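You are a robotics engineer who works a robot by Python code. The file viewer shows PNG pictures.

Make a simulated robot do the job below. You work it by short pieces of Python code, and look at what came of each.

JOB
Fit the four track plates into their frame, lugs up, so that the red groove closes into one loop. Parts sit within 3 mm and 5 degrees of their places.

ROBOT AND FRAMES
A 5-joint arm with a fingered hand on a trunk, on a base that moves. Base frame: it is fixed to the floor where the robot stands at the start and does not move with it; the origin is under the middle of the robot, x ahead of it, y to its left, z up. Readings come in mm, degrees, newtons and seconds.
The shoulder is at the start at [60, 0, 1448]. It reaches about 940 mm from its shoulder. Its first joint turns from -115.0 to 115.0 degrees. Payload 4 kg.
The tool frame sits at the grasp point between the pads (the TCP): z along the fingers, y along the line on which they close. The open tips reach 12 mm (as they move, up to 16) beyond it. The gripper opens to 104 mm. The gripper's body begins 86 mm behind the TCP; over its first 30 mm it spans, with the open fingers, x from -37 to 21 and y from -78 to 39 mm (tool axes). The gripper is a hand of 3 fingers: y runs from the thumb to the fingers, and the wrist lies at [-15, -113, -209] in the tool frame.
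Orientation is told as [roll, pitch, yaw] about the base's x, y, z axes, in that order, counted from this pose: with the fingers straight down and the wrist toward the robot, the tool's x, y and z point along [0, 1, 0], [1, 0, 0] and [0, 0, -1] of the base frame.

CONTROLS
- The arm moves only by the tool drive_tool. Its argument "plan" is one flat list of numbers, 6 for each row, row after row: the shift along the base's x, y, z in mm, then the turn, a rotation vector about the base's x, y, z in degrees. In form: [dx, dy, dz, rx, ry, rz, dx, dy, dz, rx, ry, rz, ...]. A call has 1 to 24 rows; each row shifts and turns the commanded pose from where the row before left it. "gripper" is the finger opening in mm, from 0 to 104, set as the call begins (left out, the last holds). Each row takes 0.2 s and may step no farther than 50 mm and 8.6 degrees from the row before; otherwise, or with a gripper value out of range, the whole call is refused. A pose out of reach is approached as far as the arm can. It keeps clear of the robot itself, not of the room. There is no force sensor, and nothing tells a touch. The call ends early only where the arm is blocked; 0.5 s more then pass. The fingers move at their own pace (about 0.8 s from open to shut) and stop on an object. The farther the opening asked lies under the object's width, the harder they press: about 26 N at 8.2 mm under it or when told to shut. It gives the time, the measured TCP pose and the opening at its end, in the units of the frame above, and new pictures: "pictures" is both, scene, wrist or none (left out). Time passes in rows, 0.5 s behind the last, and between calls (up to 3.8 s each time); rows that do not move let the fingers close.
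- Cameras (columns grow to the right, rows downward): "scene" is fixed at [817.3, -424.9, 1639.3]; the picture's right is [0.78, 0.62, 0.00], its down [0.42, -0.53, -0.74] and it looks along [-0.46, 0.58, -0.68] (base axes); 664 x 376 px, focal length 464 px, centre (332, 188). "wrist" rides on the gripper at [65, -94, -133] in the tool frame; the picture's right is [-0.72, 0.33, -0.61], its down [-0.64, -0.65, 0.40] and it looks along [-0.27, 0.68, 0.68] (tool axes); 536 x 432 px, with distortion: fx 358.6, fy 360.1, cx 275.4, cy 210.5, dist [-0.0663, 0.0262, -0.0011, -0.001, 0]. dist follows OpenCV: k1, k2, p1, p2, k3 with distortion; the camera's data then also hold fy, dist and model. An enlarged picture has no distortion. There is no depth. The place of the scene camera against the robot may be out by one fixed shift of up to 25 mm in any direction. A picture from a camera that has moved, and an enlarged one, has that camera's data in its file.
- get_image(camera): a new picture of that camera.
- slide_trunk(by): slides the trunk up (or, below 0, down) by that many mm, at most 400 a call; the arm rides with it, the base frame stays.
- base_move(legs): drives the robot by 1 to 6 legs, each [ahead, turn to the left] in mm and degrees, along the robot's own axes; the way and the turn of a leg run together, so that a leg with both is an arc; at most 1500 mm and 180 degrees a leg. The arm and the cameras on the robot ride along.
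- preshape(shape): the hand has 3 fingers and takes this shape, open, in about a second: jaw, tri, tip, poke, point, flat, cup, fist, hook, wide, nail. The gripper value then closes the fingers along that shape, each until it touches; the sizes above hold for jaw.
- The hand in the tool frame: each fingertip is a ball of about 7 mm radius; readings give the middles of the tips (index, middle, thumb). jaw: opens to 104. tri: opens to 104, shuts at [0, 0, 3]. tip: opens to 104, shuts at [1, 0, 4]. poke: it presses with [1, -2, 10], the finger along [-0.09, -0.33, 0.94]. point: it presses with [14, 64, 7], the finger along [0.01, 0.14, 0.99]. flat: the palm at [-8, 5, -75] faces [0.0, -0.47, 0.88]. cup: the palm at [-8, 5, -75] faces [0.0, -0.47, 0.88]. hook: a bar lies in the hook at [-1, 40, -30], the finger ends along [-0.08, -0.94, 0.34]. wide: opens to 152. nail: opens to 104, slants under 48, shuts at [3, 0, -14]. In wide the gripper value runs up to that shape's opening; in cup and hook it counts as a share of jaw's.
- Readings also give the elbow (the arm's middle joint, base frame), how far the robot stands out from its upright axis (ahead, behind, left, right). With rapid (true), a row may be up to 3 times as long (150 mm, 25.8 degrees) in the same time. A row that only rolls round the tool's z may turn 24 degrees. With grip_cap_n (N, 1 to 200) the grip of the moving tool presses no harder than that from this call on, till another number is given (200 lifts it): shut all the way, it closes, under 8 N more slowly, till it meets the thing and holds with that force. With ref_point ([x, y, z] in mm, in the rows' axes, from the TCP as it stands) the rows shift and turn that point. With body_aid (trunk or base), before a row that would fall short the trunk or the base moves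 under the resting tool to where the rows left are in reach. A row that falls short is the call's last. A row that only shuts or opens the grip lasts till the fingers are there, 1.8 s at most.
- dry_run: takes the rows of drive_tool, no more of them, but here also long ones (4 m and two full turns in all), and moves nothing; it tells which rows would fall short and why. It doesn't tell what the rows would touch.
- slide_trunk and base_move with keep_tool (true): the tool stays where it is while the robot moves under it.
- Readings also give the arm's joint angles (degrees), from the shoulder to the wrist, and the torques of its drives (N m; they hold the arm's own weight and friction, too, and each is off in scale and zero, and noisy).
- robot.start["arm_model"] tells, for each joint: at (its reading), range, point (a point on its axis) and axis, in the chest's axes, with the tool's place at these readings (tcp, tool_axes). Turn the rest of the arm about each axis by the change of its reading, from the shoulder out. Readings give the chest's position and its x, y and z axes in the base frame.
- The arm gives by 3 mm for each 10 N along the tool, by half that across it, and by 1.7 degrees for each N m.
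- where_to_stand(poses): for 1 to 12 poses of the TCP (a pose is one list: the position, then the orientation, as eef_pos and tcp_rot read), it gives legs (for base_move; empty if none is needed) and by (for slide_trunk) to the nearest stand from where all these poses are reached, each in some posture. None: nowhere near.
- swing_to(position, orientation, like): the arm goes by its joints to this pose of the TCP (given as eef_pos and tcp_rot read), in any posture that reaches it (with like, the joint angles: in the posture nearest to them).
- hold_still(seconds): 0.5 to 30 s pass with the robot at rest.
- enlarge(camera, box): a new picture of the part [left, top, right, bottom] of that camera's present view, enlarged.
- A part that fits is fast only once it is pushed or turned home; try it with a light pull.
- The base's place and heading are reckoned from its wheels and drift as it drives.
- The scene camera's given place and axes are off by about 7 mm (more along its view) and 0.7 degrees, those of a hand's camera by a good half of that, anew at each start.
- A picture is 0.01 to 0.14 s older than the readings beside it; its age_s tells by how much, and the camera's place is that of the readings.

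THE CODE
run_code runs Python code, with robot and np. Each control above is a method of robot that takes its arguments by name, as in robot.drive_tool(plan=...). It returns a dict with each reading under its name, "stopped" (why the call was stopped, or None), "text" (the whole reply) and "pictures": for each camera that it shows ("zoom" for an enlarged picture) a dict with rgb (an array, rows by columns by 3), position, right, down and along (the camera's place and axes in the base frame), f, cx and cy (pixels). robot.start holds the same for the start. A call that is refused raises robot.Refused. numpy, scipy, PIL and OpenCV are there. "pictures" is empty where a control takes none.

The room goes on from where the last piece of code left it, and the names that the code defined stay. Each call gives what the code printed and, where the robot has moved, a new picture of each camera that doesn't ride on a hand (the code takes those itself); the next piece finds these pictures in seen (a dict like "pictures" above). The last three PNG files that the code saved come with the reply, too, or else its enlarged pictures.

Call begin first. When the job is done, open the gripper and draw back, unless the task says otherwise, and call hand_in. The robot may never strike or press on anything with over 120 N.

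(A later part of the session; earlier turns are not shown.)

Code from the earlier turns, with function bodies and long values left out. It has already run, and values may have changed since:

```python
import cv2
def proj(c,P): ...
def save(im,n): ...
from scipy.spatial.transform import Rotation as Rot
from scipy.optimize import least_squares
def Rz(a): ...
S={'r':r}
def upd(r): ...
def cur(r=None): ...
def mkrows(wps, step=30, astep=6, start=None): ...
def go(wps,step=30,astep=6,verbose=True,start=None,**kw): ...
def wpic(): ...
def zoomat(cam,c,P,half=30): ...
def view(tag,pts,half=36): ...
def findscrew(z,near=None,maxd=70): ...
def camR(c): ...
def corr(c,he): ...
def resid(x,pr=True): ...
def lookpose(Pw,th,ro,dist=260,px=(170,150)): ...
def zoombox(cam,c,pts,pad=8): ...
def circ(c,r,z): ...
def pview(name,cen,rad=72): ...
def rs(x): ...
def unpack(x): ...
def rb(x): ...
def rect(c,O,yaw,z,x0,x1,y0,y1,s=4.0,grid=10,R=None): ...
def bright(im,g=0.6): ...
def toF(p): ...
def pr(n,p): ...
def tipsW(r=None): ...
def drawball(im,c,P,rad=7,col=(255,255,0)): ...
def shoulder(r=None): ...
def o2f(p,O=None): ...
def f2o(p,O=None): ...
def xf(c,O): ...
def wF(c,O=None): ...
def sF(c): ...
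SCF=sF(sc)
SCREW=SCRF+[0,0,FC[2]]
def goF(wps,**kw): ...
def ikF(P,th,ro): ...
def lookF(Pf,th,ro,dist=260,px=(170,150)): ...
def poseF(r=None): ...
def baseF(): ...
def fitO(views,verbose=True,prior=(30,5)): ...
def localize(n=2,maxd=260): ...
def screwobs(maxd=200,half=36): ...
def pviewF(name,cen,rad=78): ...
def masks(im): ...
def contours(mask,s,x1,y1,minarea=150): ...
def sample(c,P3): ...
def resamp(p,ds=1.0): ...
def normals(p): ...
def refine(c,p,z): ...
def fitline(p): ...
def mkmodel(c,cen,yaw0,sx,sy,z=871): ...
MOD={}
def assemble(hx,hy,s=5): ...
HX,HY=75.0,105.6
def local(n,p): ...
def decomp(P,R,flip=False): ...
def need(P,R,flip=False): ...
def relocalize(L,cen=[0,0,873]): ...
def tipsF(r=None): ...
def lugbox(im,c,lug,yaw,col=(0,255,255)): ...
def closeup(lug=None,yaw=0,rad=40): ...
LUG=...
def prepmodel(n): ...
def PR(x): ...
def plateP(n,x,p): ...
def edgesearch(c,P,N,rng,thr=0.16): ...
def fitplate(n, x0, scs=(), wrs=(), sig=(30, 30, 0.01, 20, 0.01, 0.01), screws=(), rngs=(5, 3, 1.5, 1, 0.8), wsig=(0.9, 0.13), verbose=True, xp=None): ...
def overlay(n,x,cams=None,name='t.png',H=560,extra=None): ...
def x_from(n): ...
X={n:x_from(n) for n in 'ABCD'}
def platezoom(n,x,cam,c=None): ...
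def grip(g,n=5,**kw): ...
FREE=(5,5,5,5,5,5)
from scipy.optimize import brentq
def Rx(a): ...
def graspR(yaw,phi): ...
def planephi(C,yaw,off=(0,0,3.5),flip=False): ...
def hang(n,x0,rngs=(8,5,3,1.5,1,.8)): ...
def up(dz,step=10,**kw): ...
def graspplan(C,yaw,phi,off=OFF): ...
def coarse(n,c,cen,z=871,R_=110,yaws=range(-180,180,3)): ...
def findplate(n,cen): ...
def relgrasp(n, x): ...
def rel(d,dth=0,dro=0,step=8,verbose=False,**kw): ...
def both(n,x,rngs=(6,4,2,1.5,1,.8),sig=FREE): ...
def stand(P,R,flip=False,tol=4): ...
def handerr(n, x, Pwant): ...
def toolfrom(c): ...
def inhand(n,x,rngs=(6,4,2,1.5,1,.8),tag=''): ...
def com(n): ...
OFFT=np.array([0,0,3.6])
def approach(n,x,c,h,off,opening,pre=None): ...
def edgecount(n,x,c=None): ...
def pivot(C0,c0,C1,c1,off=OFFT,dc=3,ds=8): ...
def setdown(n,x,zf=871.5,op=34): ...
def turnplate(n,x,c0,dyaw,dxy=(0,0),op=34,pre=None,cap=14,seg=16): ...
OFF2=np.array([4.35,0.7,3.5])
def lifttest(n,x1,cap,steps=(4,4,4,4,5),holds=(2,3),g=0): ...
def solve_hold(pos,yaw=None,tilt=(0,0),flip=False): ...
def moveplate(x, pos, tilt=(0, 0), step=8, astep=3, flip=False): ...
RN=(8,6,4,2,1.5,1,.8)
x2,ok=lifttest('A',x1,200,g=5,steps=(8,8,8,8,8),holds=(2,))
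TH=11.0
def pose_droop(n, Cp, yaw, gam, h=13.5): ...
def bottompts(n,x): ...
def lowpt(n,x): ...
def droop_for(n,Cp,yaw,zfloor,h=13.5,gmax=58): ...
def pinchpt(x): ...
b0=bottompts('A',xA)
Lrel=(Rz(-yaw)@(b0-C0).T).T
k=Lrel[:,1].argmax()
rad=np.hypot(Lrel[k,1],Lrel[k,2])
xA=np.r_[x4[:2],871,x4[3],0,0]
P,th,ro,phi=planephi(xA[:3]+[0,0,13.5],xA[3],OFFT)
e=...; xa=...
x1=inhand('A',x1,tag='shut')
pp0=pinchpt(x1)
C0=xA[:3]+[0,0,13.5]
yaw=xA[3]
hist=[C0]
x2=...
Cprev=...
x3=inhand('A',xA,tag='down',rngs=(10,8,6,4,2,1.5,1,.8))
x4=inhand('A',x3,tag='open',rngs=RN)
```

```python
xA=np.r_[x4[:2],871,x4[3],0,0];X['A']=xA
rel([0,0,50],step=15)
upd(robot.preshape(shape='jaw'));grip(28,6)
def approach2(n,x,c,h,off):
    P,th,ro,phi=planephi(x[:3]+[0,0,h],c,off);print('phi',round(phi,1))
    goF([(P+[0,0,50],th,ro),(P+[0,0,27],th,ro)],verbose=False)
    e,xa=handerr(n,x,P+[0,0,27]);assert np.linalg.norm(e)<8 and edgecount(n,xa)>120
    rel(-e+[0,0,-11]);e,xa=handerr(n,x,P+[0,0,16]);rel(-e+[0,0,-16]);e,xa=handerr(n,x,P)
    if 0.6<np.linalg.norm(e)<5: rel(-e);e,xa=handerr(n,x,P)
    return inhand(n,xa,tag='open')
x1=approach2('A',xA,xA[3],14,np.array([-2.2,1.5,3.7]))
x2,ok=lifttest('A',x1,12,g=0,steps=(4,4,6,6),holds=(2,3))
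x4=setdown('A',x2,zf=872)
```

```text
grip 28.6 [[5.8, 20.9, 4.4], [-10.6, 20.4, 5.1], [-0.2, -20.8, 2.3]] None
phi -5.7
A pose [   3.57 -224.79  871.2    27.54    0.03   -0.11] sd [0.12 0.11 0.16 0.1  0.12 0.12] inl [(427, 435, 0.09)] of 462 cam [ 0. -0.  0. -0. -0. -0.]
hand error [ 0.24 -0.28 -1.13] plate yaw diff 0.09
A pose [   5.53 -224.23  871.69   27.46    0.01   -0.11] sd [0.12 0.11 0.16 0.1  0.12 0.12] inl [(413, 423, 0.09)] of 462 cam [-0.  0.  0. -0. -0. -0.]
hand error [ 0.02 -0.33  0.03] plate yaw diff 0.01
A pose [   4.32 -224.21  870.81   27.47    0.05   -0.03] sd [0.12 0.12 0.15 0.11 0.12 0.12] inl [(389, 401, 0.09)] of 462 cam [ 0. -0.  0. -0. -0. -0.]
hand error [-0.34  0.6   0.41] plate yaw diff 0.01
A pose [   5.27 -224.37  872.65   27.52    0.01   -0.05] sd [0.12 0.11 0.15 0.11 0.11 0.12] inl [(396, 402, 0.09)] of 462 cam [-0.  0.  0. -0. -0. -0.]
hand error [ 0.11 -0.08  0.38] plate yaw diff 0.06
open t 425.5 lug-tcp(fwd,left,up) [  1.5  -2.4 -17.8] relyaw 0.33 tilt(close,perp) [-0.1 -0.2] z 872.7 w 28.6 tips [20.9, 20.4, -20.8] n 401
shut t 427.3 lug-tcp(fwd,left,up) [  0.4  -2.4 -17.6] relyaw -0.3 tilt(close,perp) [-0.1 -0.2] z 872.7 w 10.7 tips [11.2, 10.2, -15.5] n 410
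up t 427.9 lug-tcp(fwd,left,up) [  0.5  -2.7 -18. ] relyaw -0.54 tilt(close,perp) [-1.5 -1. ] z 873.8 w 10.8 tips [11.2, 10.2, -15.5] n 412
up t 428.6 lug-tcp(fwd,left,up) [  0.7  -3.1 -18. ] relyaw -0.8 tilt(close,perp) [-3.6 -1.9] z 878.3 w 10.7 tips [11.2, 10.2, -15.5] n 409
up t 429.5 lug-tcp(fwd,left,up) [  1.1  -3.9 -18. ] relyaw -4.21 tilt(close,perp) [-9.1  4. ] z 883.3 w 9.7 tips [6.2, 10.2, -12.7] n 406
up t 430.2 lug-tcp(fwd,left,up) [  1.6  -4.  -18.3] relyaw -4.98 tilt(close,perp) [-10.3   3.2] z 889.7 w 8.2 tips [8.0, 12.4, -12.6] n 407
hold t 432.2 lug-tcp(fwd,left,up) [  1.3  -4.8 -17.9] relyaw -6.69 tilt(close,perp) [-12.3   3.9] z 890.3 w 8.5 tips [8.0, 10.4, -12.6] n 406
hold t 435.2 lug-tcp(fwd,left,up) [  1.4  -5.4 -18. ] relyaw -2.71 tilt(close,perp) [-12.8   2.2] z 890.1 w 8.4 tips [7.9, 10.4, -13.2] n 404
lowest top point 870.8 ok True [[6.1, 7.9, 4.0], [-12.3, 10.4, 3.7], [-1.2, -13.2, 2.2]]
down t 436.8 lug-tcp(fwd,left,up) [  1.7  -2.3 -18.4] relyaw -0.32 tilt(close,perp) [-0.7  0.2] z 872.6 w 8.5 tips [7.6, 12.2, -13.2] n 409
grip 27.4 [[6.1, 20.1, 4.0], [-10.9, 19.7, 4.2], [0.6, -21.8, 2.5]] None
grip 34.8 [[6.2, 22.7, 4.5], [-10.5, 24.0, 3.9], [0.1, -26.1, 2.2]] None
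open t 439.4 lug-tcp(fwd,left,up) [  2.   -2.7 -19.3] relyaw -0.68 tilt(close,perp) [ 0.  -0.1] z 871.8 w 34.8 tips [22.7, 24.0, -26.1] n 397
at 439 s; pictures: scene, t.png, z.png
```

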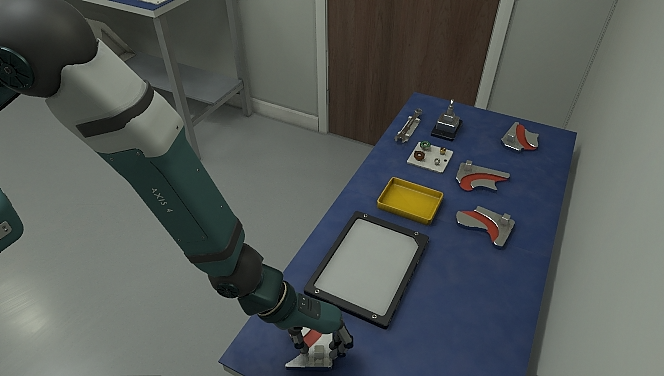

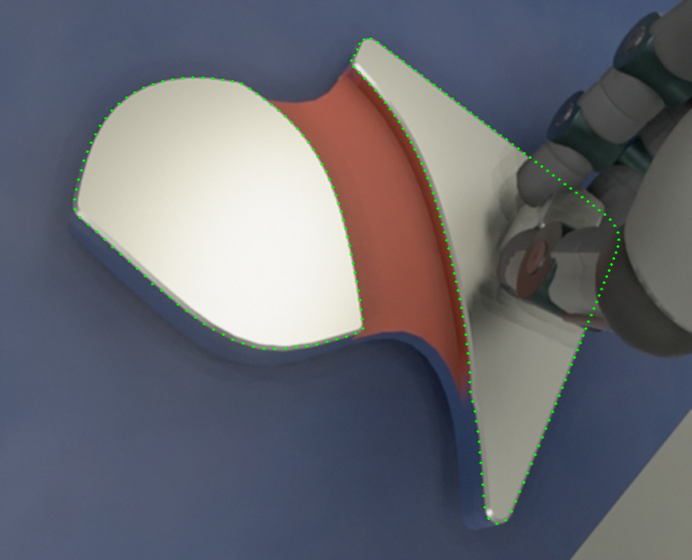

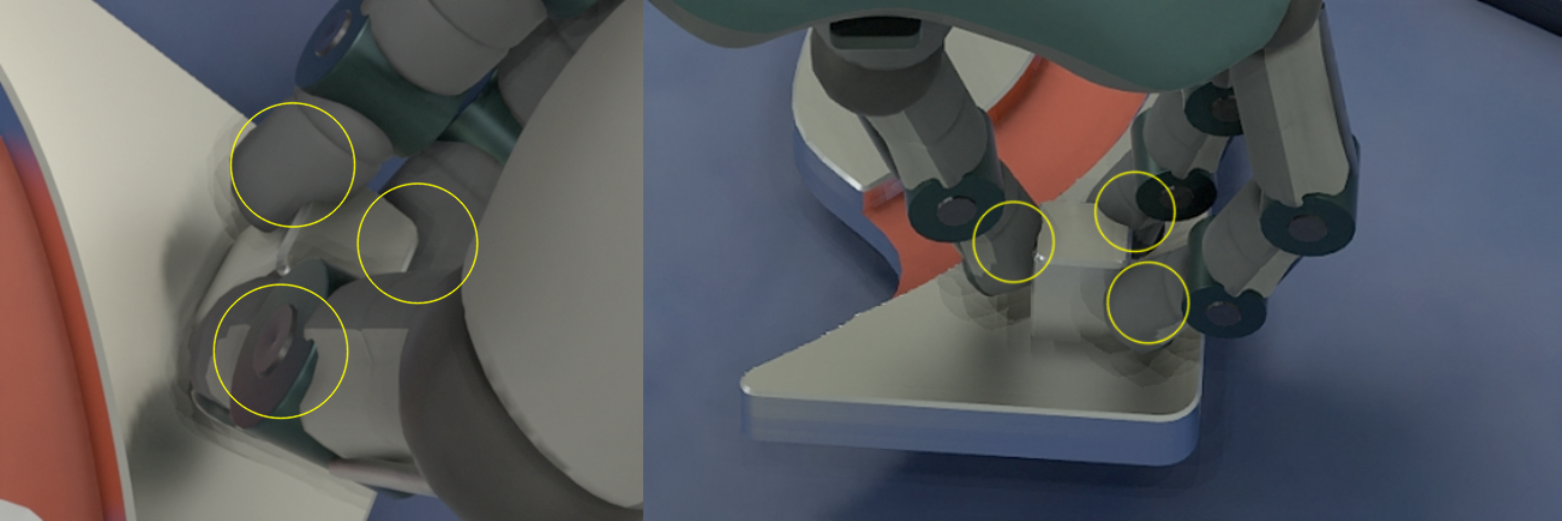

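```python
ZF=866.0;ZRIM=872.0
def pocket():
    P=[];N=[]
    for y in np.arange(-95,80,1.5): P.append([HX,y]);N.append([1,0])
    for y in np.arange(-95,96,1.5): P.append([-HX,y]);N.append([-1,0])
    for x in np.arange(-65,52,1.5): P.append([x,HY]);N.append([0,1])
    for x in np.arange(-65,66,1.5): P.append([x,-HY]);N.append([0,-1])
    return np.array(P,float),np.c_[np.array(N,float),np.zeros(len(N))]
PKP,PKN=pocket()
def platemask(c,objs,grow=2.5):
    H,W=c['rgb'].shape[:2];m=np.zeros((H,W),np.uint8)
    for n,x in objs:
        o=np.c_[MOD[n]['out'],np.zeros(len(MOD[n]['out']))]
        for dz in (0,-4,-8,-11): cv2.fillPoly(m,[np.clip(proj(c,plateP(n,x,o+[0,0,dz])),-3e4,3e4).round().astype(np.int32)],1)
        d=(x[:3]-c['position'])@c['along'];k=int(grow*c['f']/d)*2+1
    return cv2.dilate(m,cv2.getStructuringElement(cv2.MORPH_ELLIPSE,(k,k))) if objs else m
def inmask(c,m,P):
    uv=proj(c,P).round().astype(int);ok=(uv[:,0]>=0)&(uv[:,0]<m.shape[1])&(uv[:,1]>=0)&(uv[:,1]<m.shape[0])
    out=np.ones(len(P),bool);out[ok]=m[uv[ok,1],uv[ok,0]]>0;return out
def fitall(objs,scs=(),wrs=(),screws=(),rngs=(3,2,1.2,0.8),usepk=True,wsig=(1.0,0.15),verbose=True):
    # objs: list of (name, x0, sigma6); wrist cams share one pose correction
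    no=len(objs);x=np.r_[np.concatenate([o[1] for o in objs]) if no else [],np.zeros(6)];xp=x.copy()
    sig=np.r_[np.concatenate([np.array(o[2],float) for o in objs]) if no else [],[wsig[0]]*3,[wsig[1]]*3]
    for c in list(scs)+list(wrs): c.setdefault('_f',cv2.GaussianBlur(c['rgb'].astype(np.float32),(0,0),0.7))
    cams=lambda x:list(scs)+[corr(c,x[-6:]) for c in wrs]
    for rng in rngs:
        dat=[];cur_=[(o[0],x[6*k:6*k+6]) for k,o in enumerate(objs)]
        for ci,c in enumerate(cams(x)):
            sets=[]
            for k,(n,xk) in enumerate(cur_):
                P=plateP(n,xk,MOD[n]['p']);hi=[q for j,q in enumerate(cur_) if j!=k and q[1][2]>xk[2]+2]
                sets.append((k,P,MOD[n]['n']@PR(xk).T,~inmask(c,platemask(c,hi,1.5),P)))
            if usepk and ci>=len(scs):
                ins=((c['position'][:2]-PKP)*PKN[:,:2]).sum(1)<0;P=np.c_[PKP,np.where(ins,ZF,ZRIM-1.5)]
                sets.append((-1,P,PKN,~inmask(c,platemask(c,cur_),P)))
            for k,P,N,vis in sets:
                uv,good=edgesearch(c,P,N,rng,0.16 if k>=0 else 0.3);good&=vis
                if good.sum()<3: continue
                T=np.cross([0,0,1] if k<0 else PR(cur_[k][1])[:,2],N)
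                t=proj(c,P+0.5*T)-proj(c,P-0.5*T);t/=np.linalg.norm(t,axis=1)[:,None]+1e-9;nn=np.c_[t[:,1],-t[:,0]]
                scl=((P-c['position'])@c['along'])/c['f'];dat.append((ci,k,good,P[good],uv[good],nn[good]*scl[good,None]))
        cs_=max(0.15,rng/5)
        def er(x):
            cc=cams(x);return [((proj(cc[ci],P if k<0 else plateP(objs[k][0],x[6*k:6*k+6],MOD[objs[k][0]]['p'][g]))-uv)*nn).sum(1) for ci,k,g,P,uv,nn in dat]
        def f(x):
            e=np.concatenate(er(x)+[np.zeros(1)]);e=np.sign(e)*cs_*np.sqrt(np.log1p((e/cs_)**2))/0.5
            return np.r_[e,(x-xp)/sig,np.ravel([(proj(corr(c,x[-6:]),SCREW[i])-uv)/0.7 for c,i,uv in screws])]
        s=least_squares(f,x,x_scale=np.minimum(sig,1));x=s.x
    E=er(x);sd=np.sqrt(np.diag(np.linalg.inv(s.jac.T@s.jac)));out={}
    for k,o in enumerate(objs):
        out[o[0]]=x[6*k:6*k+6].copy()
        if verbose: print(' ',o[0],x[6*k:6*k+6].round(2),'sd',sd[6*k:6*k+6].round(2),'inl',[int((abs(e)<.4).sum()) for e,d in zip(E,dat) if d[1]==k])
    S['inl']={o[0]:sum(int((abs(e)<.4).sum()) for e,d in zip(E,dat) if d[1]==k) for k,o in enumerate(objs)}
    if verbose and wrs: print('  cam',x[-6:].round(2),'pocket inl',[int((abs(e)<.4).sum()) for e,d in zip(E,dat) if d[1]==-1],'screws',len(screws))
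    S['fitcams']=cams(x);S['dcam']=x[-6:];return out
def corner(n,x):
    # gaps of the plate's outer corner to the two walls, and yaw
    o=plateP(n,x,np.zeros(3));return np.array([HX-o[0]*MOD[n]['sx'],HY-o[1]*MOD[n]['sy'],x[3]]).round(2)
def target(n,gx=0.4,gy=0.4,z=877):
    return np.r_[MOD[n]['sx']*(HX-gx)+LUG[n][0],MOD[n]['sy']*(HY-gy)+LUG[n][1],z,0,0,0]
print({n:target(n) for n in 'ABCD'})
X['A']=np.r_[x4[:2],871,x4[3],0,0]
rel([0,0,50],step=15);goF([([-20,-150,1010],30,0)],verbose=False)
upd(robot.preshape(shape='tip'));grip(34,5)
r=upd(robot.base_move(legs=[[250,0]]))
w=relocalize([(5,-20,330,(170,150)),(5,-45,330,(170,170))])
X['A']=findplate('A',[0,-190])
zw=wF(robot.enlarge(camera='wrist',box=[20,0,420,322])['pictures']['zoom']);fitall([],[],[zw]);
```

```text
{'A': array([ 52.5, -83.2, 877. ,   0. ,   0. ,   0. ]), 'B': array([-54.6,  84.9, 877. ,   0. ,   0. ,   0. ]), 'C': array([-54.4, -85.1, 877. ,   0. ,   0. ,   0. ]), 'D': array([ 52.8,  78.4, 877. ,   0. ,   0. ,   0. ])}
grip 34.4 [[0.4, 22.5, 3.8], [-9.0, -3.5, -48.2], [0.3, -26.1, 3.2]] None
odo corr [ 1.    1.22 -0.12] sd [0.99 1.08 0.12] chi2 0.5 n [3]
odo corr [-1.04 -1.73 -0.07] sd [0.99 1.02 0.12] chi2 0.9 n [4]
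odo corr [0.53 0.82 0.03] sd [0.7  0.74 0.09] chi2 3.5 n [3, 4]
base [array([-520.6, -231.7, 1280.4]), np.float64(88.1), array([-518.6, -171.7, 1280.4])]
coarse [   6. -224.  871.   27.    0.    0.]
A pose [   5.31 -225.44  871.     26.68    0.      0.  ] sd [0.05 0.08 0.01 0.07 0.01 0.01] inl [(409, 462, 0.12)] of 462 cam [0. 0. 0. 0. 0. 0.]
  cam [-0.03  0.43  0.62  0.   -0.11  0.04] pocket inl [294] screws 0
at 452 s; pictures: scene, 852_zoom.png, 853_zoom.png, 854_zoom.png
```

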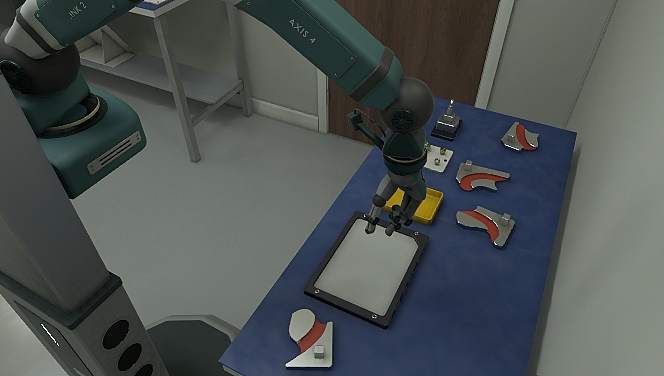

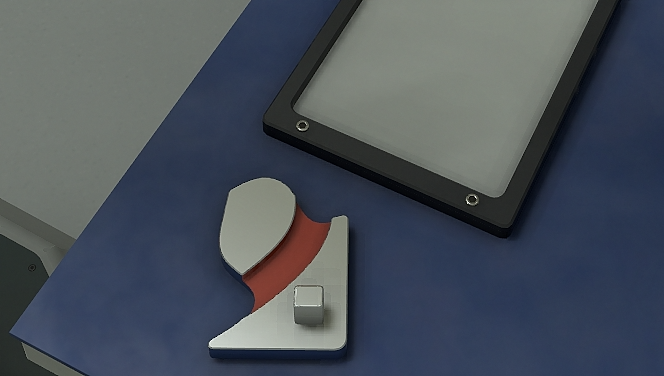

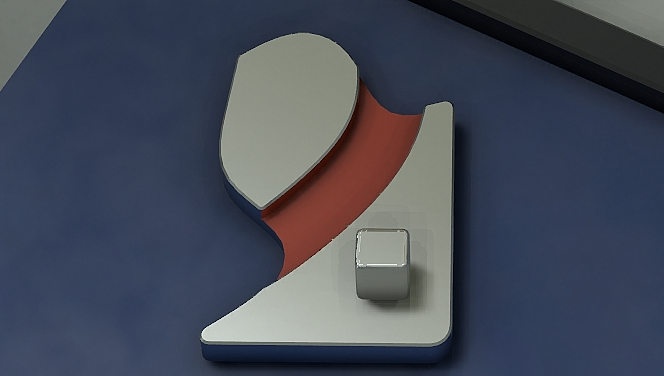

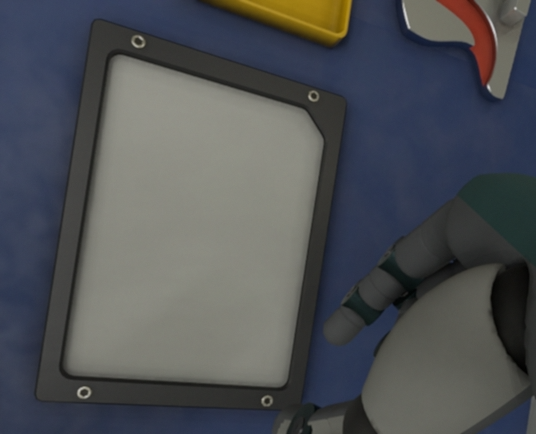

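```python
G={}
def pick(n,x,c,h=14.5,lat=(0,0),cap=12,op=34,pre=None):
    # pinch at lug centre + lat (plate axes), closing direction c
    xs=x.copy();C=x[:3]+Rz(x[3])@[lat[0],lat[1],h]
    P,th,ro,phi=planephi(C,c,OFFT);print('grasp phi',round(phi,1),'q',ikF(P,th,ro)[1].round())
    goF((pre or [])+[(P+[0,0,100],th,ro),(P+[0,0,50],th,ro),(P+[0,0,27],th,ro)],gripper=op,verbose=False)
    e,xa=handerr(n,x,P+[0,0,27]);assert np.linalg.norm(e)<8 and abs(xa[3]-x[3])<2 and edgecount(n,xa)>120,'plate not where expected'
    rel(-e+[0,0,-27]);e,xa=handerr(n,x,P);assert np.linalg.norm(e)<4 and edgecount(n,xa)>100,'plate not where expected'
    if np.linalg.norm(e)>0.7: rel(-e);e,xa=handerr(n,x,P)
    upd(robot.drive_tool(plan=[0]*30,gripper=0,grip_cap_n=cap));x1=inhand(n,xa,tag='shut');pp=pinchpt(x1);print('   pinch',pp)
    G.update(n=n,C=C.copy(),c=c,x=x1,pp=pp,pp0=pp,rel=(x1[3]-c),tilt=np.array(x1[4:6]))
    return x1
def predict(C,c,tilt):
    yw=c+G['rel'];x=np.r_[0,0,0,yw,tilt];x[:3]=np.array(C)-PR(x)@G['pp'];return x
def carry(C,c=None,tilt=None,ds=6,dc=3,tag='',check=True):
    c=G['c'] if c is None else c;C=np.array(C,float)
    if tilt is None: tilt=(Rz(c-G['c'])@np.r_[G['x'][4:6],0])[:2]
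    pivot(G['C'],G['c'],C,c,ds=ds,dc=dc);G['C']=C;G['c']=c
    if S['r']['stopped']: raise Exception('stopped')
    x=inhand(G['n'],predict(C,c,tilt),tag=tag,rngs=(10,8,6,4,2,1.5,1,.8));pp=pinchpt(x);ec=edgecount(G['n'],x)
    print('    pinch',pp,'x',x.round(1),'low',lowpt(G['n'],x).round(1))
    if check and (np.linalg.norm(pp-G['pp0'])>3.5 or ec<80): overlay(G['n'],x);raise Exception('pinch slipped or plate lost')
    G.update(x=x,pp=pp,rel=x[3]-c);return x
xA=X['A'].copy();pick('A',xA,xA[3],lat=(0,1.5),pre=[([-20,-160,1000],35,-20)])
C=G['C']+[0,0,1]
carry(C,13);carry(C,0)
for dz,lat,g in ((14,3,-9),(30,9,-20),(48,15,-26),(75,15,-28)):
    carry(C+[0,lat,dz],tilt=(g,-1))
overlay('A',G['x'])
```

```text
grasp phi -26.9 q [ 92.  58.   0. 115.   0. -38. -40.]
A pose [   4.68 -225.41  871.73   26.53    0.05   -0.03] sd [0.18 0.14 0.16 0.12 0.1  0.12] inl [(412, 426, 0.12)] of 462 cam [-0.  0.  0. -0. -0. -0.]
hand error [-1.44 -2.52 -1.83] plate yaw diff -0.15
A pose [   4.89 -225.69  872.61   26.45    0.01    0.03] sd [0.18 0.17 0.14 0.16 0.09 0.12] inl [(380, 398, 0.1)] of 462 cam [-0.  0.  0.  0.  0.  0.]
hand error [0.44 0.7  0.06] plate yaw diff -0.22
A pose [   5.46 -225.63  871.63   26.38   -0.01    0.04] sd [0.19 0.17 0.14 0.17 0.09 0.12] inl [(374, 395, 0.1)] of 462 cam [-0.  0.  0.  0.  0.  0.]
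hand error [-0.2   0.12 -0.31] plate yaw diff -0.3
shut t 461.0 lug-tcp(fwd,left,up) [ -0.  -3. -17.] relyaw -0.06 tilt(close,perp) [-0.4 -0.2] z 872.4 w 10.6 tips [10.0, -3.4, -13.8] n 413
   pinch [ 0.1  1.3 13.8]
 t 462.5 lug-tcp(fwd,left,up) [  0.5  -2.8 -17.7] relyaw 1.16 tilt(close,perp) [-0.3 -1. ] z 873.1 w 10.5 tips [10.0, -2.1, -13.8] n 412
    pinch [-0.3  1.8 14.2] x [   4.5 -227.1  873.1   13.9   -0.1   -1. ] low [ -66.1 -162.1  860.7]
 t 463.8 lug-tcp(fwd,left,up) [  0.8  -1.9 -18.1] relyaw 0.68 tilt(close,perp) [-0.  -1.4] z 873.5 w 10.0 tips [10.0, -2.1, -14.2] n 414
    pinch [-0.4  1.6 14.5] x [   6.  -226.4  873.5    0.7   -0.    -1.4] low [ -51.  -177.6  861. ]
 t 464.9 lug-tcp(fwd,left,up) [  1.1  -3.9 -17.8] relyaw -1.1 tilt(close,perp) [-9.6 -3. ] z 887.1 w 9.8 tips [10.0, -2.1, -14.2] n 414
    pinch [-0.4  1.1 14.7] x [   5.7 -225.3  887.1   -1.1   -9.6   -3. ] low [ -28.7 -138.2  859.3]
 t 465.9 lug-tcp(fwd,left,up) [  1.1  -5.3 -17.2] relyaw -1.01 tilt(close,perp) [-16.6  -2.2] z 904.7 w 9.9 tips [10.0, -2.1, -14.2] n 418
    pinch [-0.6  0.9 14.5] x [   5.5 -220.   904.7   -1.   -16.6   -2.2] low [ -25.2 -136.   866.9]
 t 467.2 lug-tcp(fwd,left,up) [  1.   -5.4 -16.8] relyaw -0.51 tilt(close,perp) [-17.7  -1.9] z 922.7 w 9.9 tips [10.0, -2.1, -14.2] n 413
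    pinch [-0.6  0.9 14.2] x [   5.1 -214.9  922.7   -0.5  -17.7   -1.9] low [ -25.5 -131.7  883.5]
 t 468.7 lug-tcp(fwd,left,up) [  1.2  -5.9 -16.8] relyaw 0.9 tilt(close,perp) [-18.3  -2.2] z 949.9 w 9.9 tips [10.0, -2.1, -13.9] n 410
    pinch [-0.7  1.2 14.3] x [   6.2 -215.5  949.9    0.9  -18.3   -2.2] low [ -26.4 -133.5  909.9]
at 469 s; pictures: scene, t.png
```

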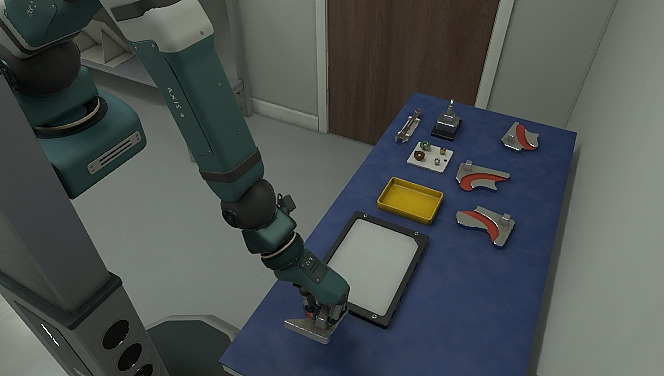

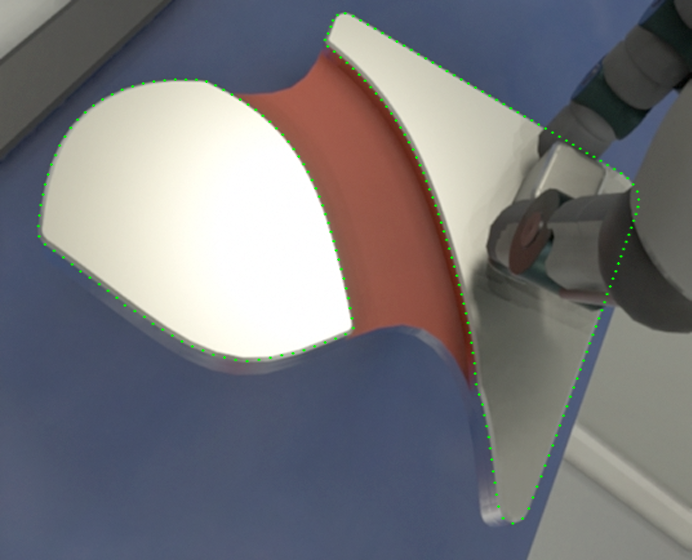

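```python
zc=G['C'][2]
carry([30,-140,zc],ds=10);carry([45,-62,zc],ds=10)
def pocketfit(n,x,others=(),sig=FREE,screws=True,rngs=(4,2.5,1.5,1,.8),scene=False,verbose=True):
    w=wpic();c=wF(w);zw=platezoom(n,x,'wrist',w);so=[]
    wide=wF(robot.enlarge(camera='wrist',box=[0,20,400,342])['pictures']['zoom'])
    if screws: so=[(wF(z),i,uv) for z,i,uv in screwobs(45)[1]]
    scs=[sF(zoombox('scene',SCF,[[sx*80,sy*110,875] for sx in(-1,1) for sy in (-1,1)],2))] if scene else []
    out=fitall([(n,x,sig)]+[(m,X[m],(1,1,.3,.7,.05,.05)) for m in others],scs,[zw,wide],so,rngs=rngs,verbose=verbose)
    print('  gaps/yaw',corner(n,out[n]));return out
out=pocketfit('A',G['x']);overlay('A',out['A'])
```

```text
t 471.0 lug-tcp(fwd,left,up) [  1.5  -5.4 -17.2] relyaw 1.86 tilt(close,perp) [-15.6  -3.4] z 947.2 w 9.9 tips [10.0, -2.1, -13.9] n 358
    pinch [-0.6  1.6 14.7] x [  31.2 -146.1  947.2    1.6  -15.6   -3.3] low [ -3.2 -63.  910.6]
 t 473.0 lug-tcp(fwd,left,up) [  1.   -4.1 -16.5] relyaw 0.08 tilt(close,perp) [-15.3  -1.9] z 949.7 w 9.8 tips [10.0, -2.1, -14.2] n 299
    pinch [-0.5  1.  13.7] x [ 45.8 -67.5 949.7  -0.1 -15.4  -1.9] low [ 14.5  17.  914.1]
  A [ 44.67 -66.1  948.38   0.05 -15.16  -2.18] sd [0.53 0.41 0.88 0.18 0.32 0.38] inl [259, 191]
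  cam [-1.64  0.34 -0.2  -0.04 -0.16  0.04] pocket inl [50, 48] screws 0
  gaps/yaw [ 8.33 18.39  0.05]
at 473 s; pictures: scene, t.png
```

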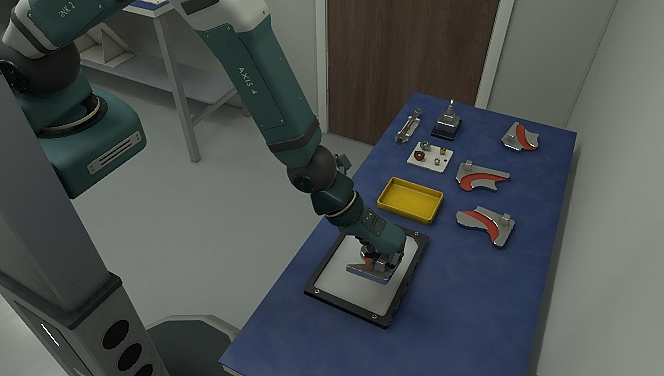

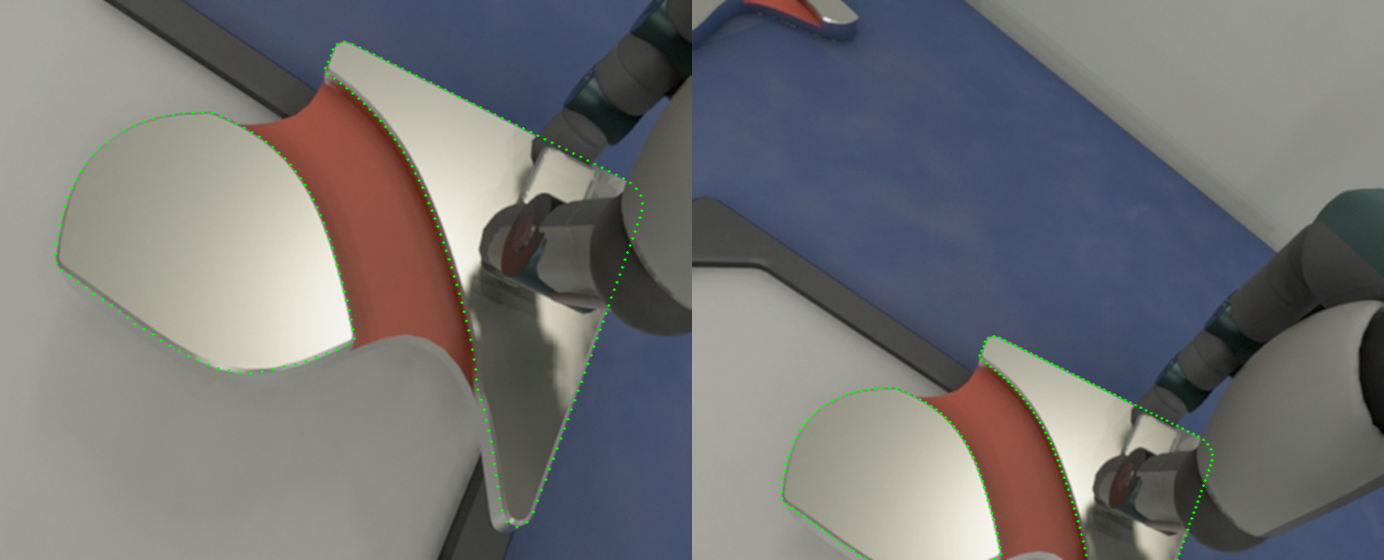

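```python
def pocketfit(n,x,others=(),sig=FREE,screws=True,rngs=(4,2.5,1.5,1,.8),scene=False,verbose=True,box=[0,60,460,431]):
    w=wpic();c=wF(w);zw=platezoom(n,x,'wrist',w);so=[]
    wide=wF(robot.enlarge(camera='wrist',box=box)['pictures']['zoom'])
    if screws: so=[(wF(z),i,uv) for z,i,uv in screwobs(45)[1]]
    scs=[sF(zoombox('scene',SCF,[[sx*80,sy*110,875] for sx in(-1,1) for sy in (-1,1)],2))] if scene else []
    out=fitall([(n,x,sig)]+[(m,X[m],(1,1,.3,.7,.05,.05)) for m in others],scs,[zw,wide],so,rngs=rngs,verbose=verbose)
    print('  gaps/yaw',corner(n,out[n]));return out
carry([45,-62,920],ds=8)
carry([45,-66,906],tilt=(-10,-1.5),ds=4)
carry([45,-71,896],tilt=(-3,-1),ds=4)
carry([45,-73,892.5],tilt=(0,-0.5),ds=4)
out=pocketfit('A',G['x'],scene=True);overlay('A',out['A'],H=430)
```

```text
t 474.6 lug-tcp(fwd,left,up) [  1.   -4.8 -16.6] relyaw 0.19 tilt(close,perp) [-16.8  -2.7] z 906.1 w 9.8 tips [10.0, -2.1, -14.2] n 313
    pinch [-0.4  1.3 14. ] x [ 46.2 -66.3 906.1   0.  -16.8  -2.7] low [ 14.1  17.  867.9]
 t 475.7 lug-tcp(fwd,left,up) [  1.2  -2.7 -17.7] relyaw -0.56 tilt(close,perp) [-9.  -1.4] z 893.0 w 9.9 tips [10.0, -2.1, -14.2] n 390
    pinch [-0.9  0.8 14.5] x [ 45.6 -68.5 893.   -0.9  -9.   -1.3] low [ 14.2  19.7 867.2]
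 t 477.3 lug-tcp(fwd,left,up) [  1.5  -1.  -18.7] relyaw -1.46 tilt(close,perp) [-2.6 -0.5] z 883.0 w 10.7 tips [10.0, -2.1, -14.2] n 385
    pinch [-1.4  0.7 15.2] x [ 45.8 -70.9 883.   -1.6  -2.6  -0.5] low [ 12.2  19.5 867.6]
 t 477.9 lug-tcp(fwd,left,up) [  1.4  -0.7 -18.6] relyaw -1.51 tilt(close,perp) [-0.8 -0.5] z 879.6 w 10.7 tips [10.0, -2.1, -14.2] n 385
    pinch [-1.3  0.8 15. ] x [ 46.3 -73.1 879.6  -1.7  -0.8  -0.5] low [  1.1  12.6 867. ]
  A [ 44.07 -73.08 878.18  -1.84  -0.92  -0.35] sd [0.1  0.12 0.12 0.13 0.21 0.16] inl [119, 342, 332]
  cam [-1.29  1.51 -0.11 -0.15 -0.12 -0.02] pocket inl [17, 66] screws 0
  gaps/yaw [ 9.55  9.83 -1.84]
at 478 s; pictures: scene, t.png
```

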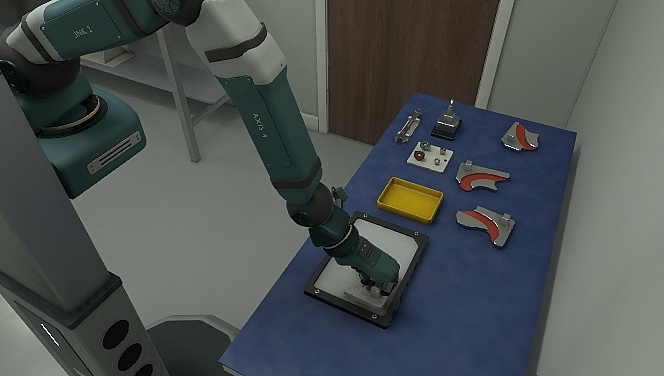

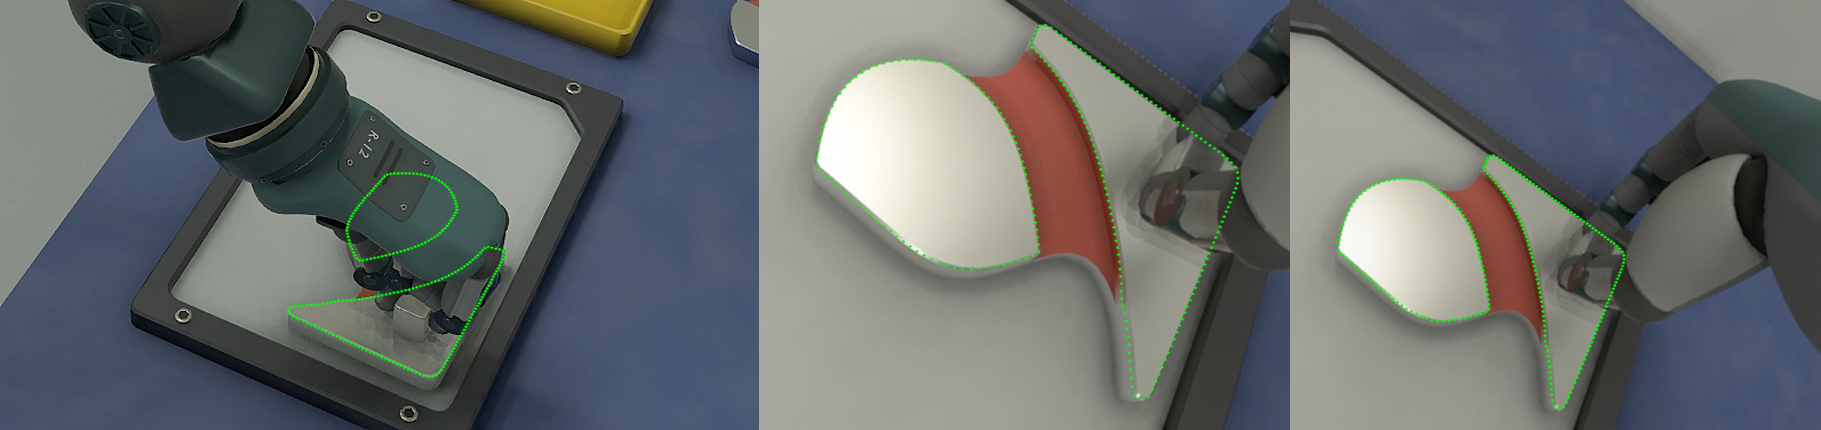

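```python
def nudge(n,out,gx,gy,dz=0,yaw=0,others=(),gain=1.0,**kw):
    x=out[n];t=target(n,gx,gy);d=(t[:2]-x[:2])*gain
    carry(G['C']+[d[0],d[1],dz],G['c']+(yaw-x[3])*gain,ds=3,dc=1)
    return pocketfit(n,np.r_[x[:2]+d,x[2]+dz,yaw,x[4:6]],others,scene=True,**kw)
out=nudge('A',out,2,2,dz=-0.6)
out=nudge('A',out,0,0)
overlay('A',out['A'],H=430)
```

```text
t 479.1 lug-tcp(fwd,left,up) [  0.8  -1.2 -18.3] relyaw -1.12 tilt(close,perp) [-0.4 -0.5] z 880.0 w 10.6 tips [10.0, -2.1, -14.2] n 373
    pinch [-0.7  1.4 14.7] x [ 51.  -81.6 880.    0.5  -0.4  -0.5] low [ -2.2  -1.2 868. ]
  A [ 50.47 -81.74 877.82   0.43  -0.48  -0.27] sd [0.1  0.14 0.17 0.13 0.23 0.16] inl [118, 345, 340]
  cam [-1.    1.    1.43 -0.12 -0.11 -0.  ] pocket inl [11, 65] screws 0
  gaps/yaw [2.27 2.03 0.43]
 t 479.8 lug-tcp(fwd,left,up) [  0.6  -1.  -18.3] relyaw -1.47 tilt(close,perp) [-0.2 -0.4] z 878.5 w 10.5 tips [10.0, -2.1, -14.2] n 368
    pinch [-0.6  1.2 14.7] x [ 52.6 -84.  878.5  -0.   -0.2  -0.4] low [ -0.3  -3.9 866.8]
  A [ 52.87 -83.57 877.54  -0.08  -0.65  -0.2 ] sd [0.1  0.15 0.19 0.13 0.23 0.17] inl [109, 344, 337]
  cam [-0.65 -0.01  0.84 -0.02 -0.08 -0.09] pocket inl [13, 67] screws 0
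  gaps/yaw [ 0.06  0.   -0.08]
at 480 s; pictures: scene, t.png
```

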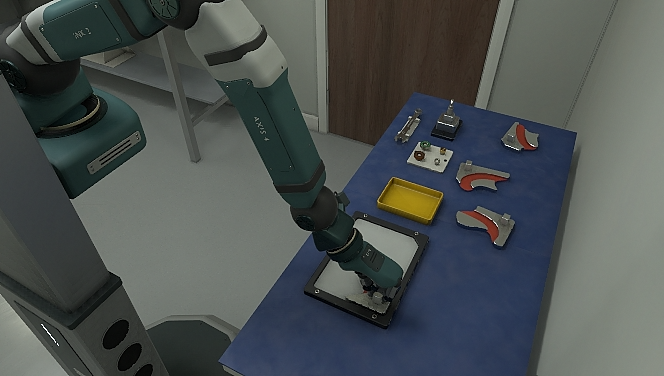

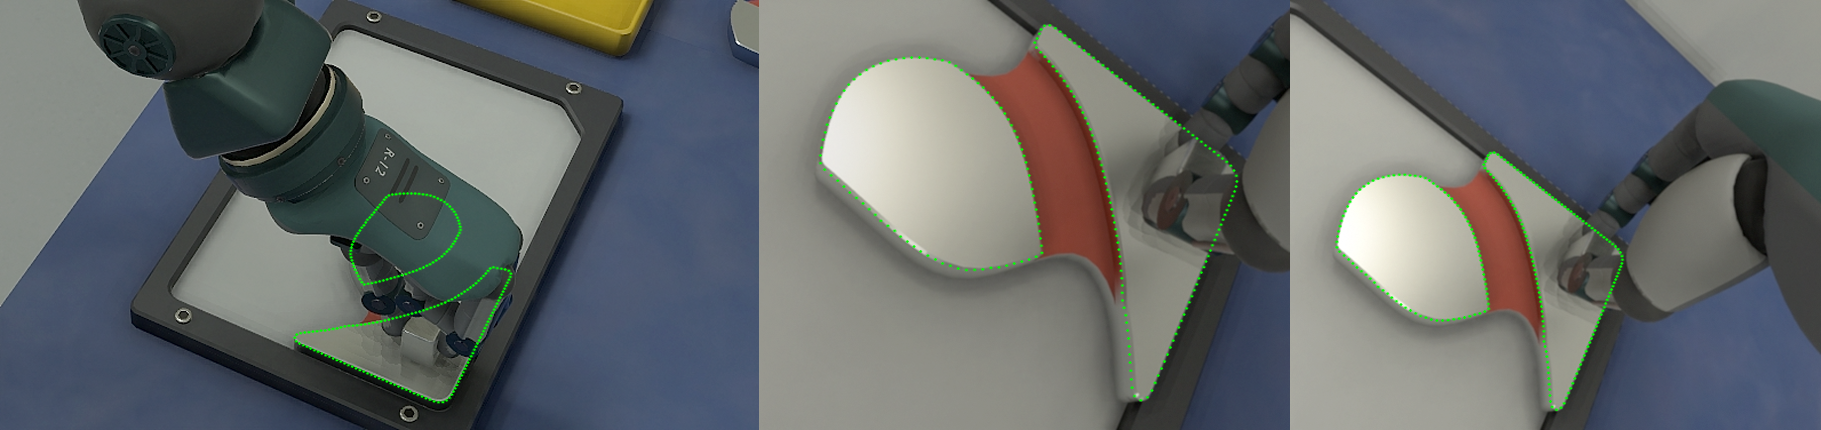

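```python
out=nudge('A',out,-0.8,-0.8,dz=-0.4)
def release(n,x,op=32):
    upd(robot.drive_tool(plan=[0]*24,gripper=op-6));upd(robot.drive_tool(plan=[0]*6,gripper=op))
    x=inhand(n,x,tag='released');rel([0,0,24],step=8);rel([0,0,40],step=20);return x
release('A',G['x'])
X['A']=np.r_[out['A'][:2],877,0,0,0]
def survey(names,L=[(5,-25,300,(170,170))],sig=(3,3,2,2,.5,.5),cen=[0,0,873]):
    for th,ro,dist,px in L:
        lp=lookF(cen,th,ro,dist,px);assert lp[0][2]>985,lp;goF([lp],verbose=False)
        w,ob=screwobs(100);so=[(wF(z),i,uv) for z,i,uv in ob]
        zw=[wF(zoombox('wrist',wF(w),[[sx*80,sy*110,875] for sx in(-1,1) for sy in (-1,1)],2))]+[platezoom(n,X[n],'wrist',w) for n in names]
        out=fitall([(n,X[n],sig) for n in names],[],zw,so,rngs=(3,2,1.2,.8))
        for n in names: print('   ',n,'gaps/yaw',corner(n,out[n]))
    return out
out=survey(['A'],[(5,-25,300,(170,170)),(5,20,300,(170,170))]);overlay('A',out['A'])
```

```text
t 480.1 lug-tcp(fwd,left,up) [  0.6  -1.  -18.3] relyaw -1.47 tilt(close,perp) [-0.3 -0.4] z 878.5 w 10.5 tips [10.0, -2.1, -14.2] n 368
    pinch [-0.5  1.2 14.7] x [ 52.6 -84.1 878.5  -0.   -0.3  -0.4] low [  0.2  -3.2 866.7]
  A [ 52.87 -83.57 877.54  -0.06  -0.64  -0.2 ] sd [0.1  0.15 0.18 0.13 0.23 0.16] inl [109, 346, 332]
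  cam [-0.68 -0.06  0.75 -0.02 -0.08 -0.09] pocket inl [13, 67] screws 0
  gaps/yaw [ 0.05  0.01 -0.06]
released t 482.6 lug-tcp(fwd,left,up) [ -0.3   0.1 -17. ] relyaw -1.48 tilt(close,perp) [-0.4 -0.5] z 879.5 w 32.0 tips [23.4, -4.4, -24.1] n 366
  A [ 52.63 -83.26 878.63   0.12  -0.21  -0.26] sd [0.11 0.1  0.27 0.08 0.29 0.25] inl [405, 383]
  cam [ 0.4  -0.43  0.8   0.03 -0.12 -0.05] pocket inl [131, 24] screws 4
    A gaps/yaw [0.22 0.38 0.12]
  A [ 52.68 -83.2  878.03   0.01  -0.33  -0.51] sd [0.13 0.11 0.33 0.09 0.27 0.26] inl [371, 395]
  cam [ 0.16 -0.58  0.93 -0.06  0.08  0.05] pocket inl [197, 0] screws 2
    A gaps/yaw [0.22 0.41 0.01]
at 489 s; pictures: scene, t.png
```

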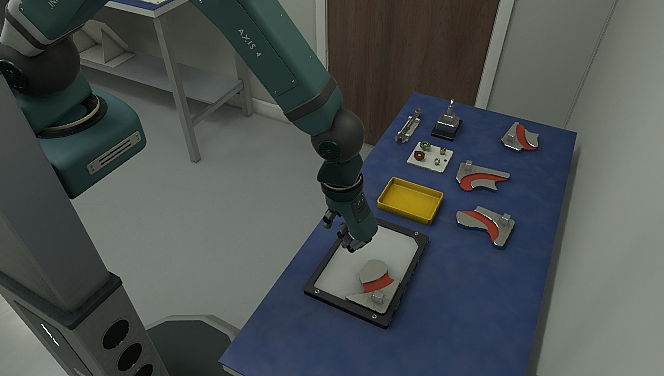

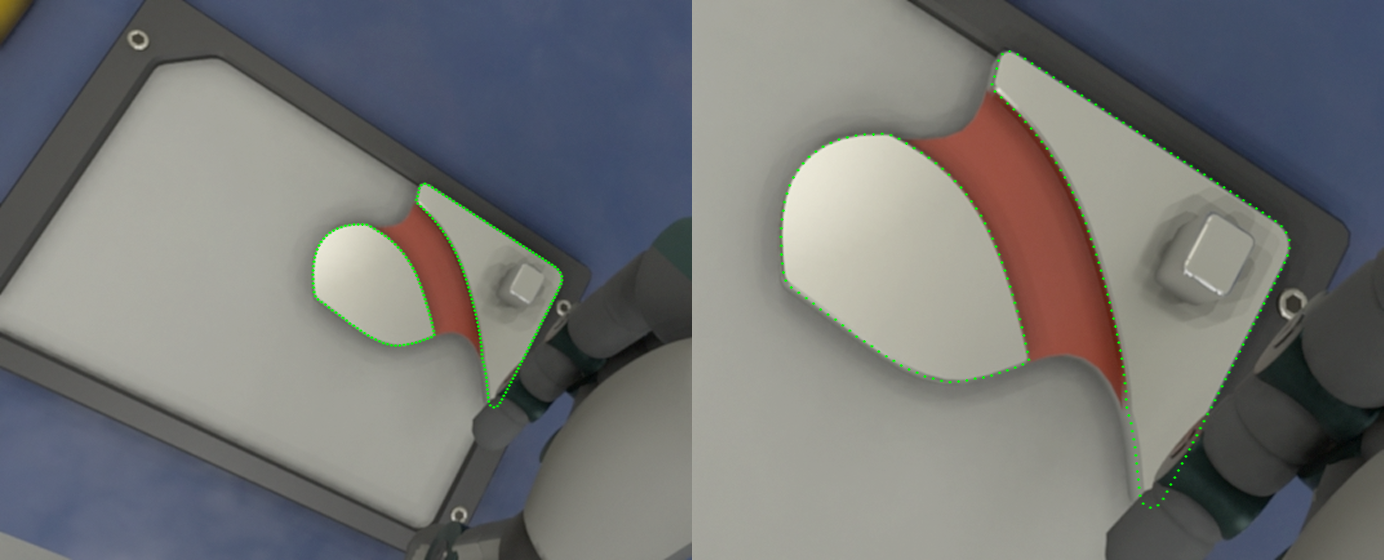

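```python
X['A']=np.r_[52.65,-83.25,877.6,0.05,0,0]
def drive_to(ys):
    b,h,sh=baseF();d=(ys-sh[1])/np.sin(np.radians(h));assert -720<b[1]+d<950
    r=upd(robot.base_move(legs=[[float(d),0]]))
    if r['stopped']: print(r['text'])
    print('base',[np.round(v,1) for v in baseF()])
drive_to(0)
w=relocalize([(5,-25,320,(170,170))])
X['B']=findplate('B',[195,215]);X['C']=findplate('C',[125,365]);X['D']=findplate('D',[195,580])
def sweep(n,x0,x1,k=8):
    for f in np.linspace(0,1,k):
        x=np.array(x0)+(np.array(x1)-x0)*f;p=plateP(n,x,np.c_[MOD[n]['out'],np.zeros(len(MOD[n]['out']))]);print(x[[0,1,3]].round(),p[:,:2].min(0).round(),p[:,:2].max(0).round())
sweep('B',X['B'],[175,150,871,-40,0,0],5)
for C,c in ((X['B'][:3]+[0,0,14.5],X['B'][3]+90),([175,150,886],50)):
    P,th,ro,phi=planephi(C,c,OFFT);print(phi,ikF(P,th,ro)[1:3],ikF(P+[0,0,100],th,ro)[1:3])
save(rect(sF(robot.enlarge(camera='scene',box=[330,85,590,232])['pictures']['zoom']),(0,0),0,875,-150,340,100,700,1.6,50),'t.png')
```

```text
base [array([-514.9,  -62.4, 1280.6]), np.float64(88.0), array([-512.8,   -2.4, 1280.6])]
odo corr [-0.09  2.1   0.02] sd [0.99 1.06 0.12] chi2 2.5 n [3]
odo corr [-0.  0.  0.] sd [0.99 1.06 0.12] chi2 2.5 n [3]
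base [array([-516.7,  -61.3, 1280.2]), np.float64(88.0), array([-514.7,   -1.3, 1280.2])]
coarse [221. 235. 871. -96.   0.   0.]
B pose [221.26 233.81 871.   -96.92   0.    -0.  ] sd [0.06 0.1  0.01 0.1  0.01 0.01] inl [(444, 497, 0.18)] of 511 cam [0. 0. 0. 0. 0. 0.]
coarse [ 99. 379. 871. -84.   0.   0.]
C pose [ 99.86 379.92 871.   -84.85   0.    -0.  ] sd [0.07 0.12 0.01 0.1  0.01 0.01] inl [(472, 534, 0.14)] of 536 cam [0. 0. 0. 0. 0. 0.]
coarse [173. 547. 871. 171.   0.   0.]
D pose [171.95 548.15 871.   169.87  -0.    -0.  ] sd [0.05 0.08 0.01 0.06 0.01 0.01] inl [(513, 513, 0.03)] of 513 cam [0. 0. 0. 0. 0. 0.]
[221. 234. -97.] [120. 163.] [243. 261.]
[210. 213. -83.] [115. 145.] [238. 234.]
[198. 192. -68.] [115. 111.] [241. 216.]
[187. 171. -54.] [119.  78.] [242. 196.]
[175. 150. -40.] [118.  50.] [240. 175.]
18.02948522847456 (array([72.61026172, 83.17373969,  0.        , 46.98394913,  0.        ,  9.25958421, 28.40914957]), np.True_) (array([72.61026172, 69.12819797,  0.        , 57.74423889,  0.        , 12.54483617, 28.40914957]), np.True_)
-33.464144159690164 (array([ 74.22234265,  71.33646045,   0.        ,  76.79461799,   0.        , -16.34987778, -47.68586415]), np.True_) (array([ 74.22234265,  57.6342854 ,   0.        ,  84.80773715,   0.        , -10.66082189, -47.68586415]), np.True_)
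at 494 s; pictures: scene, t.png
```

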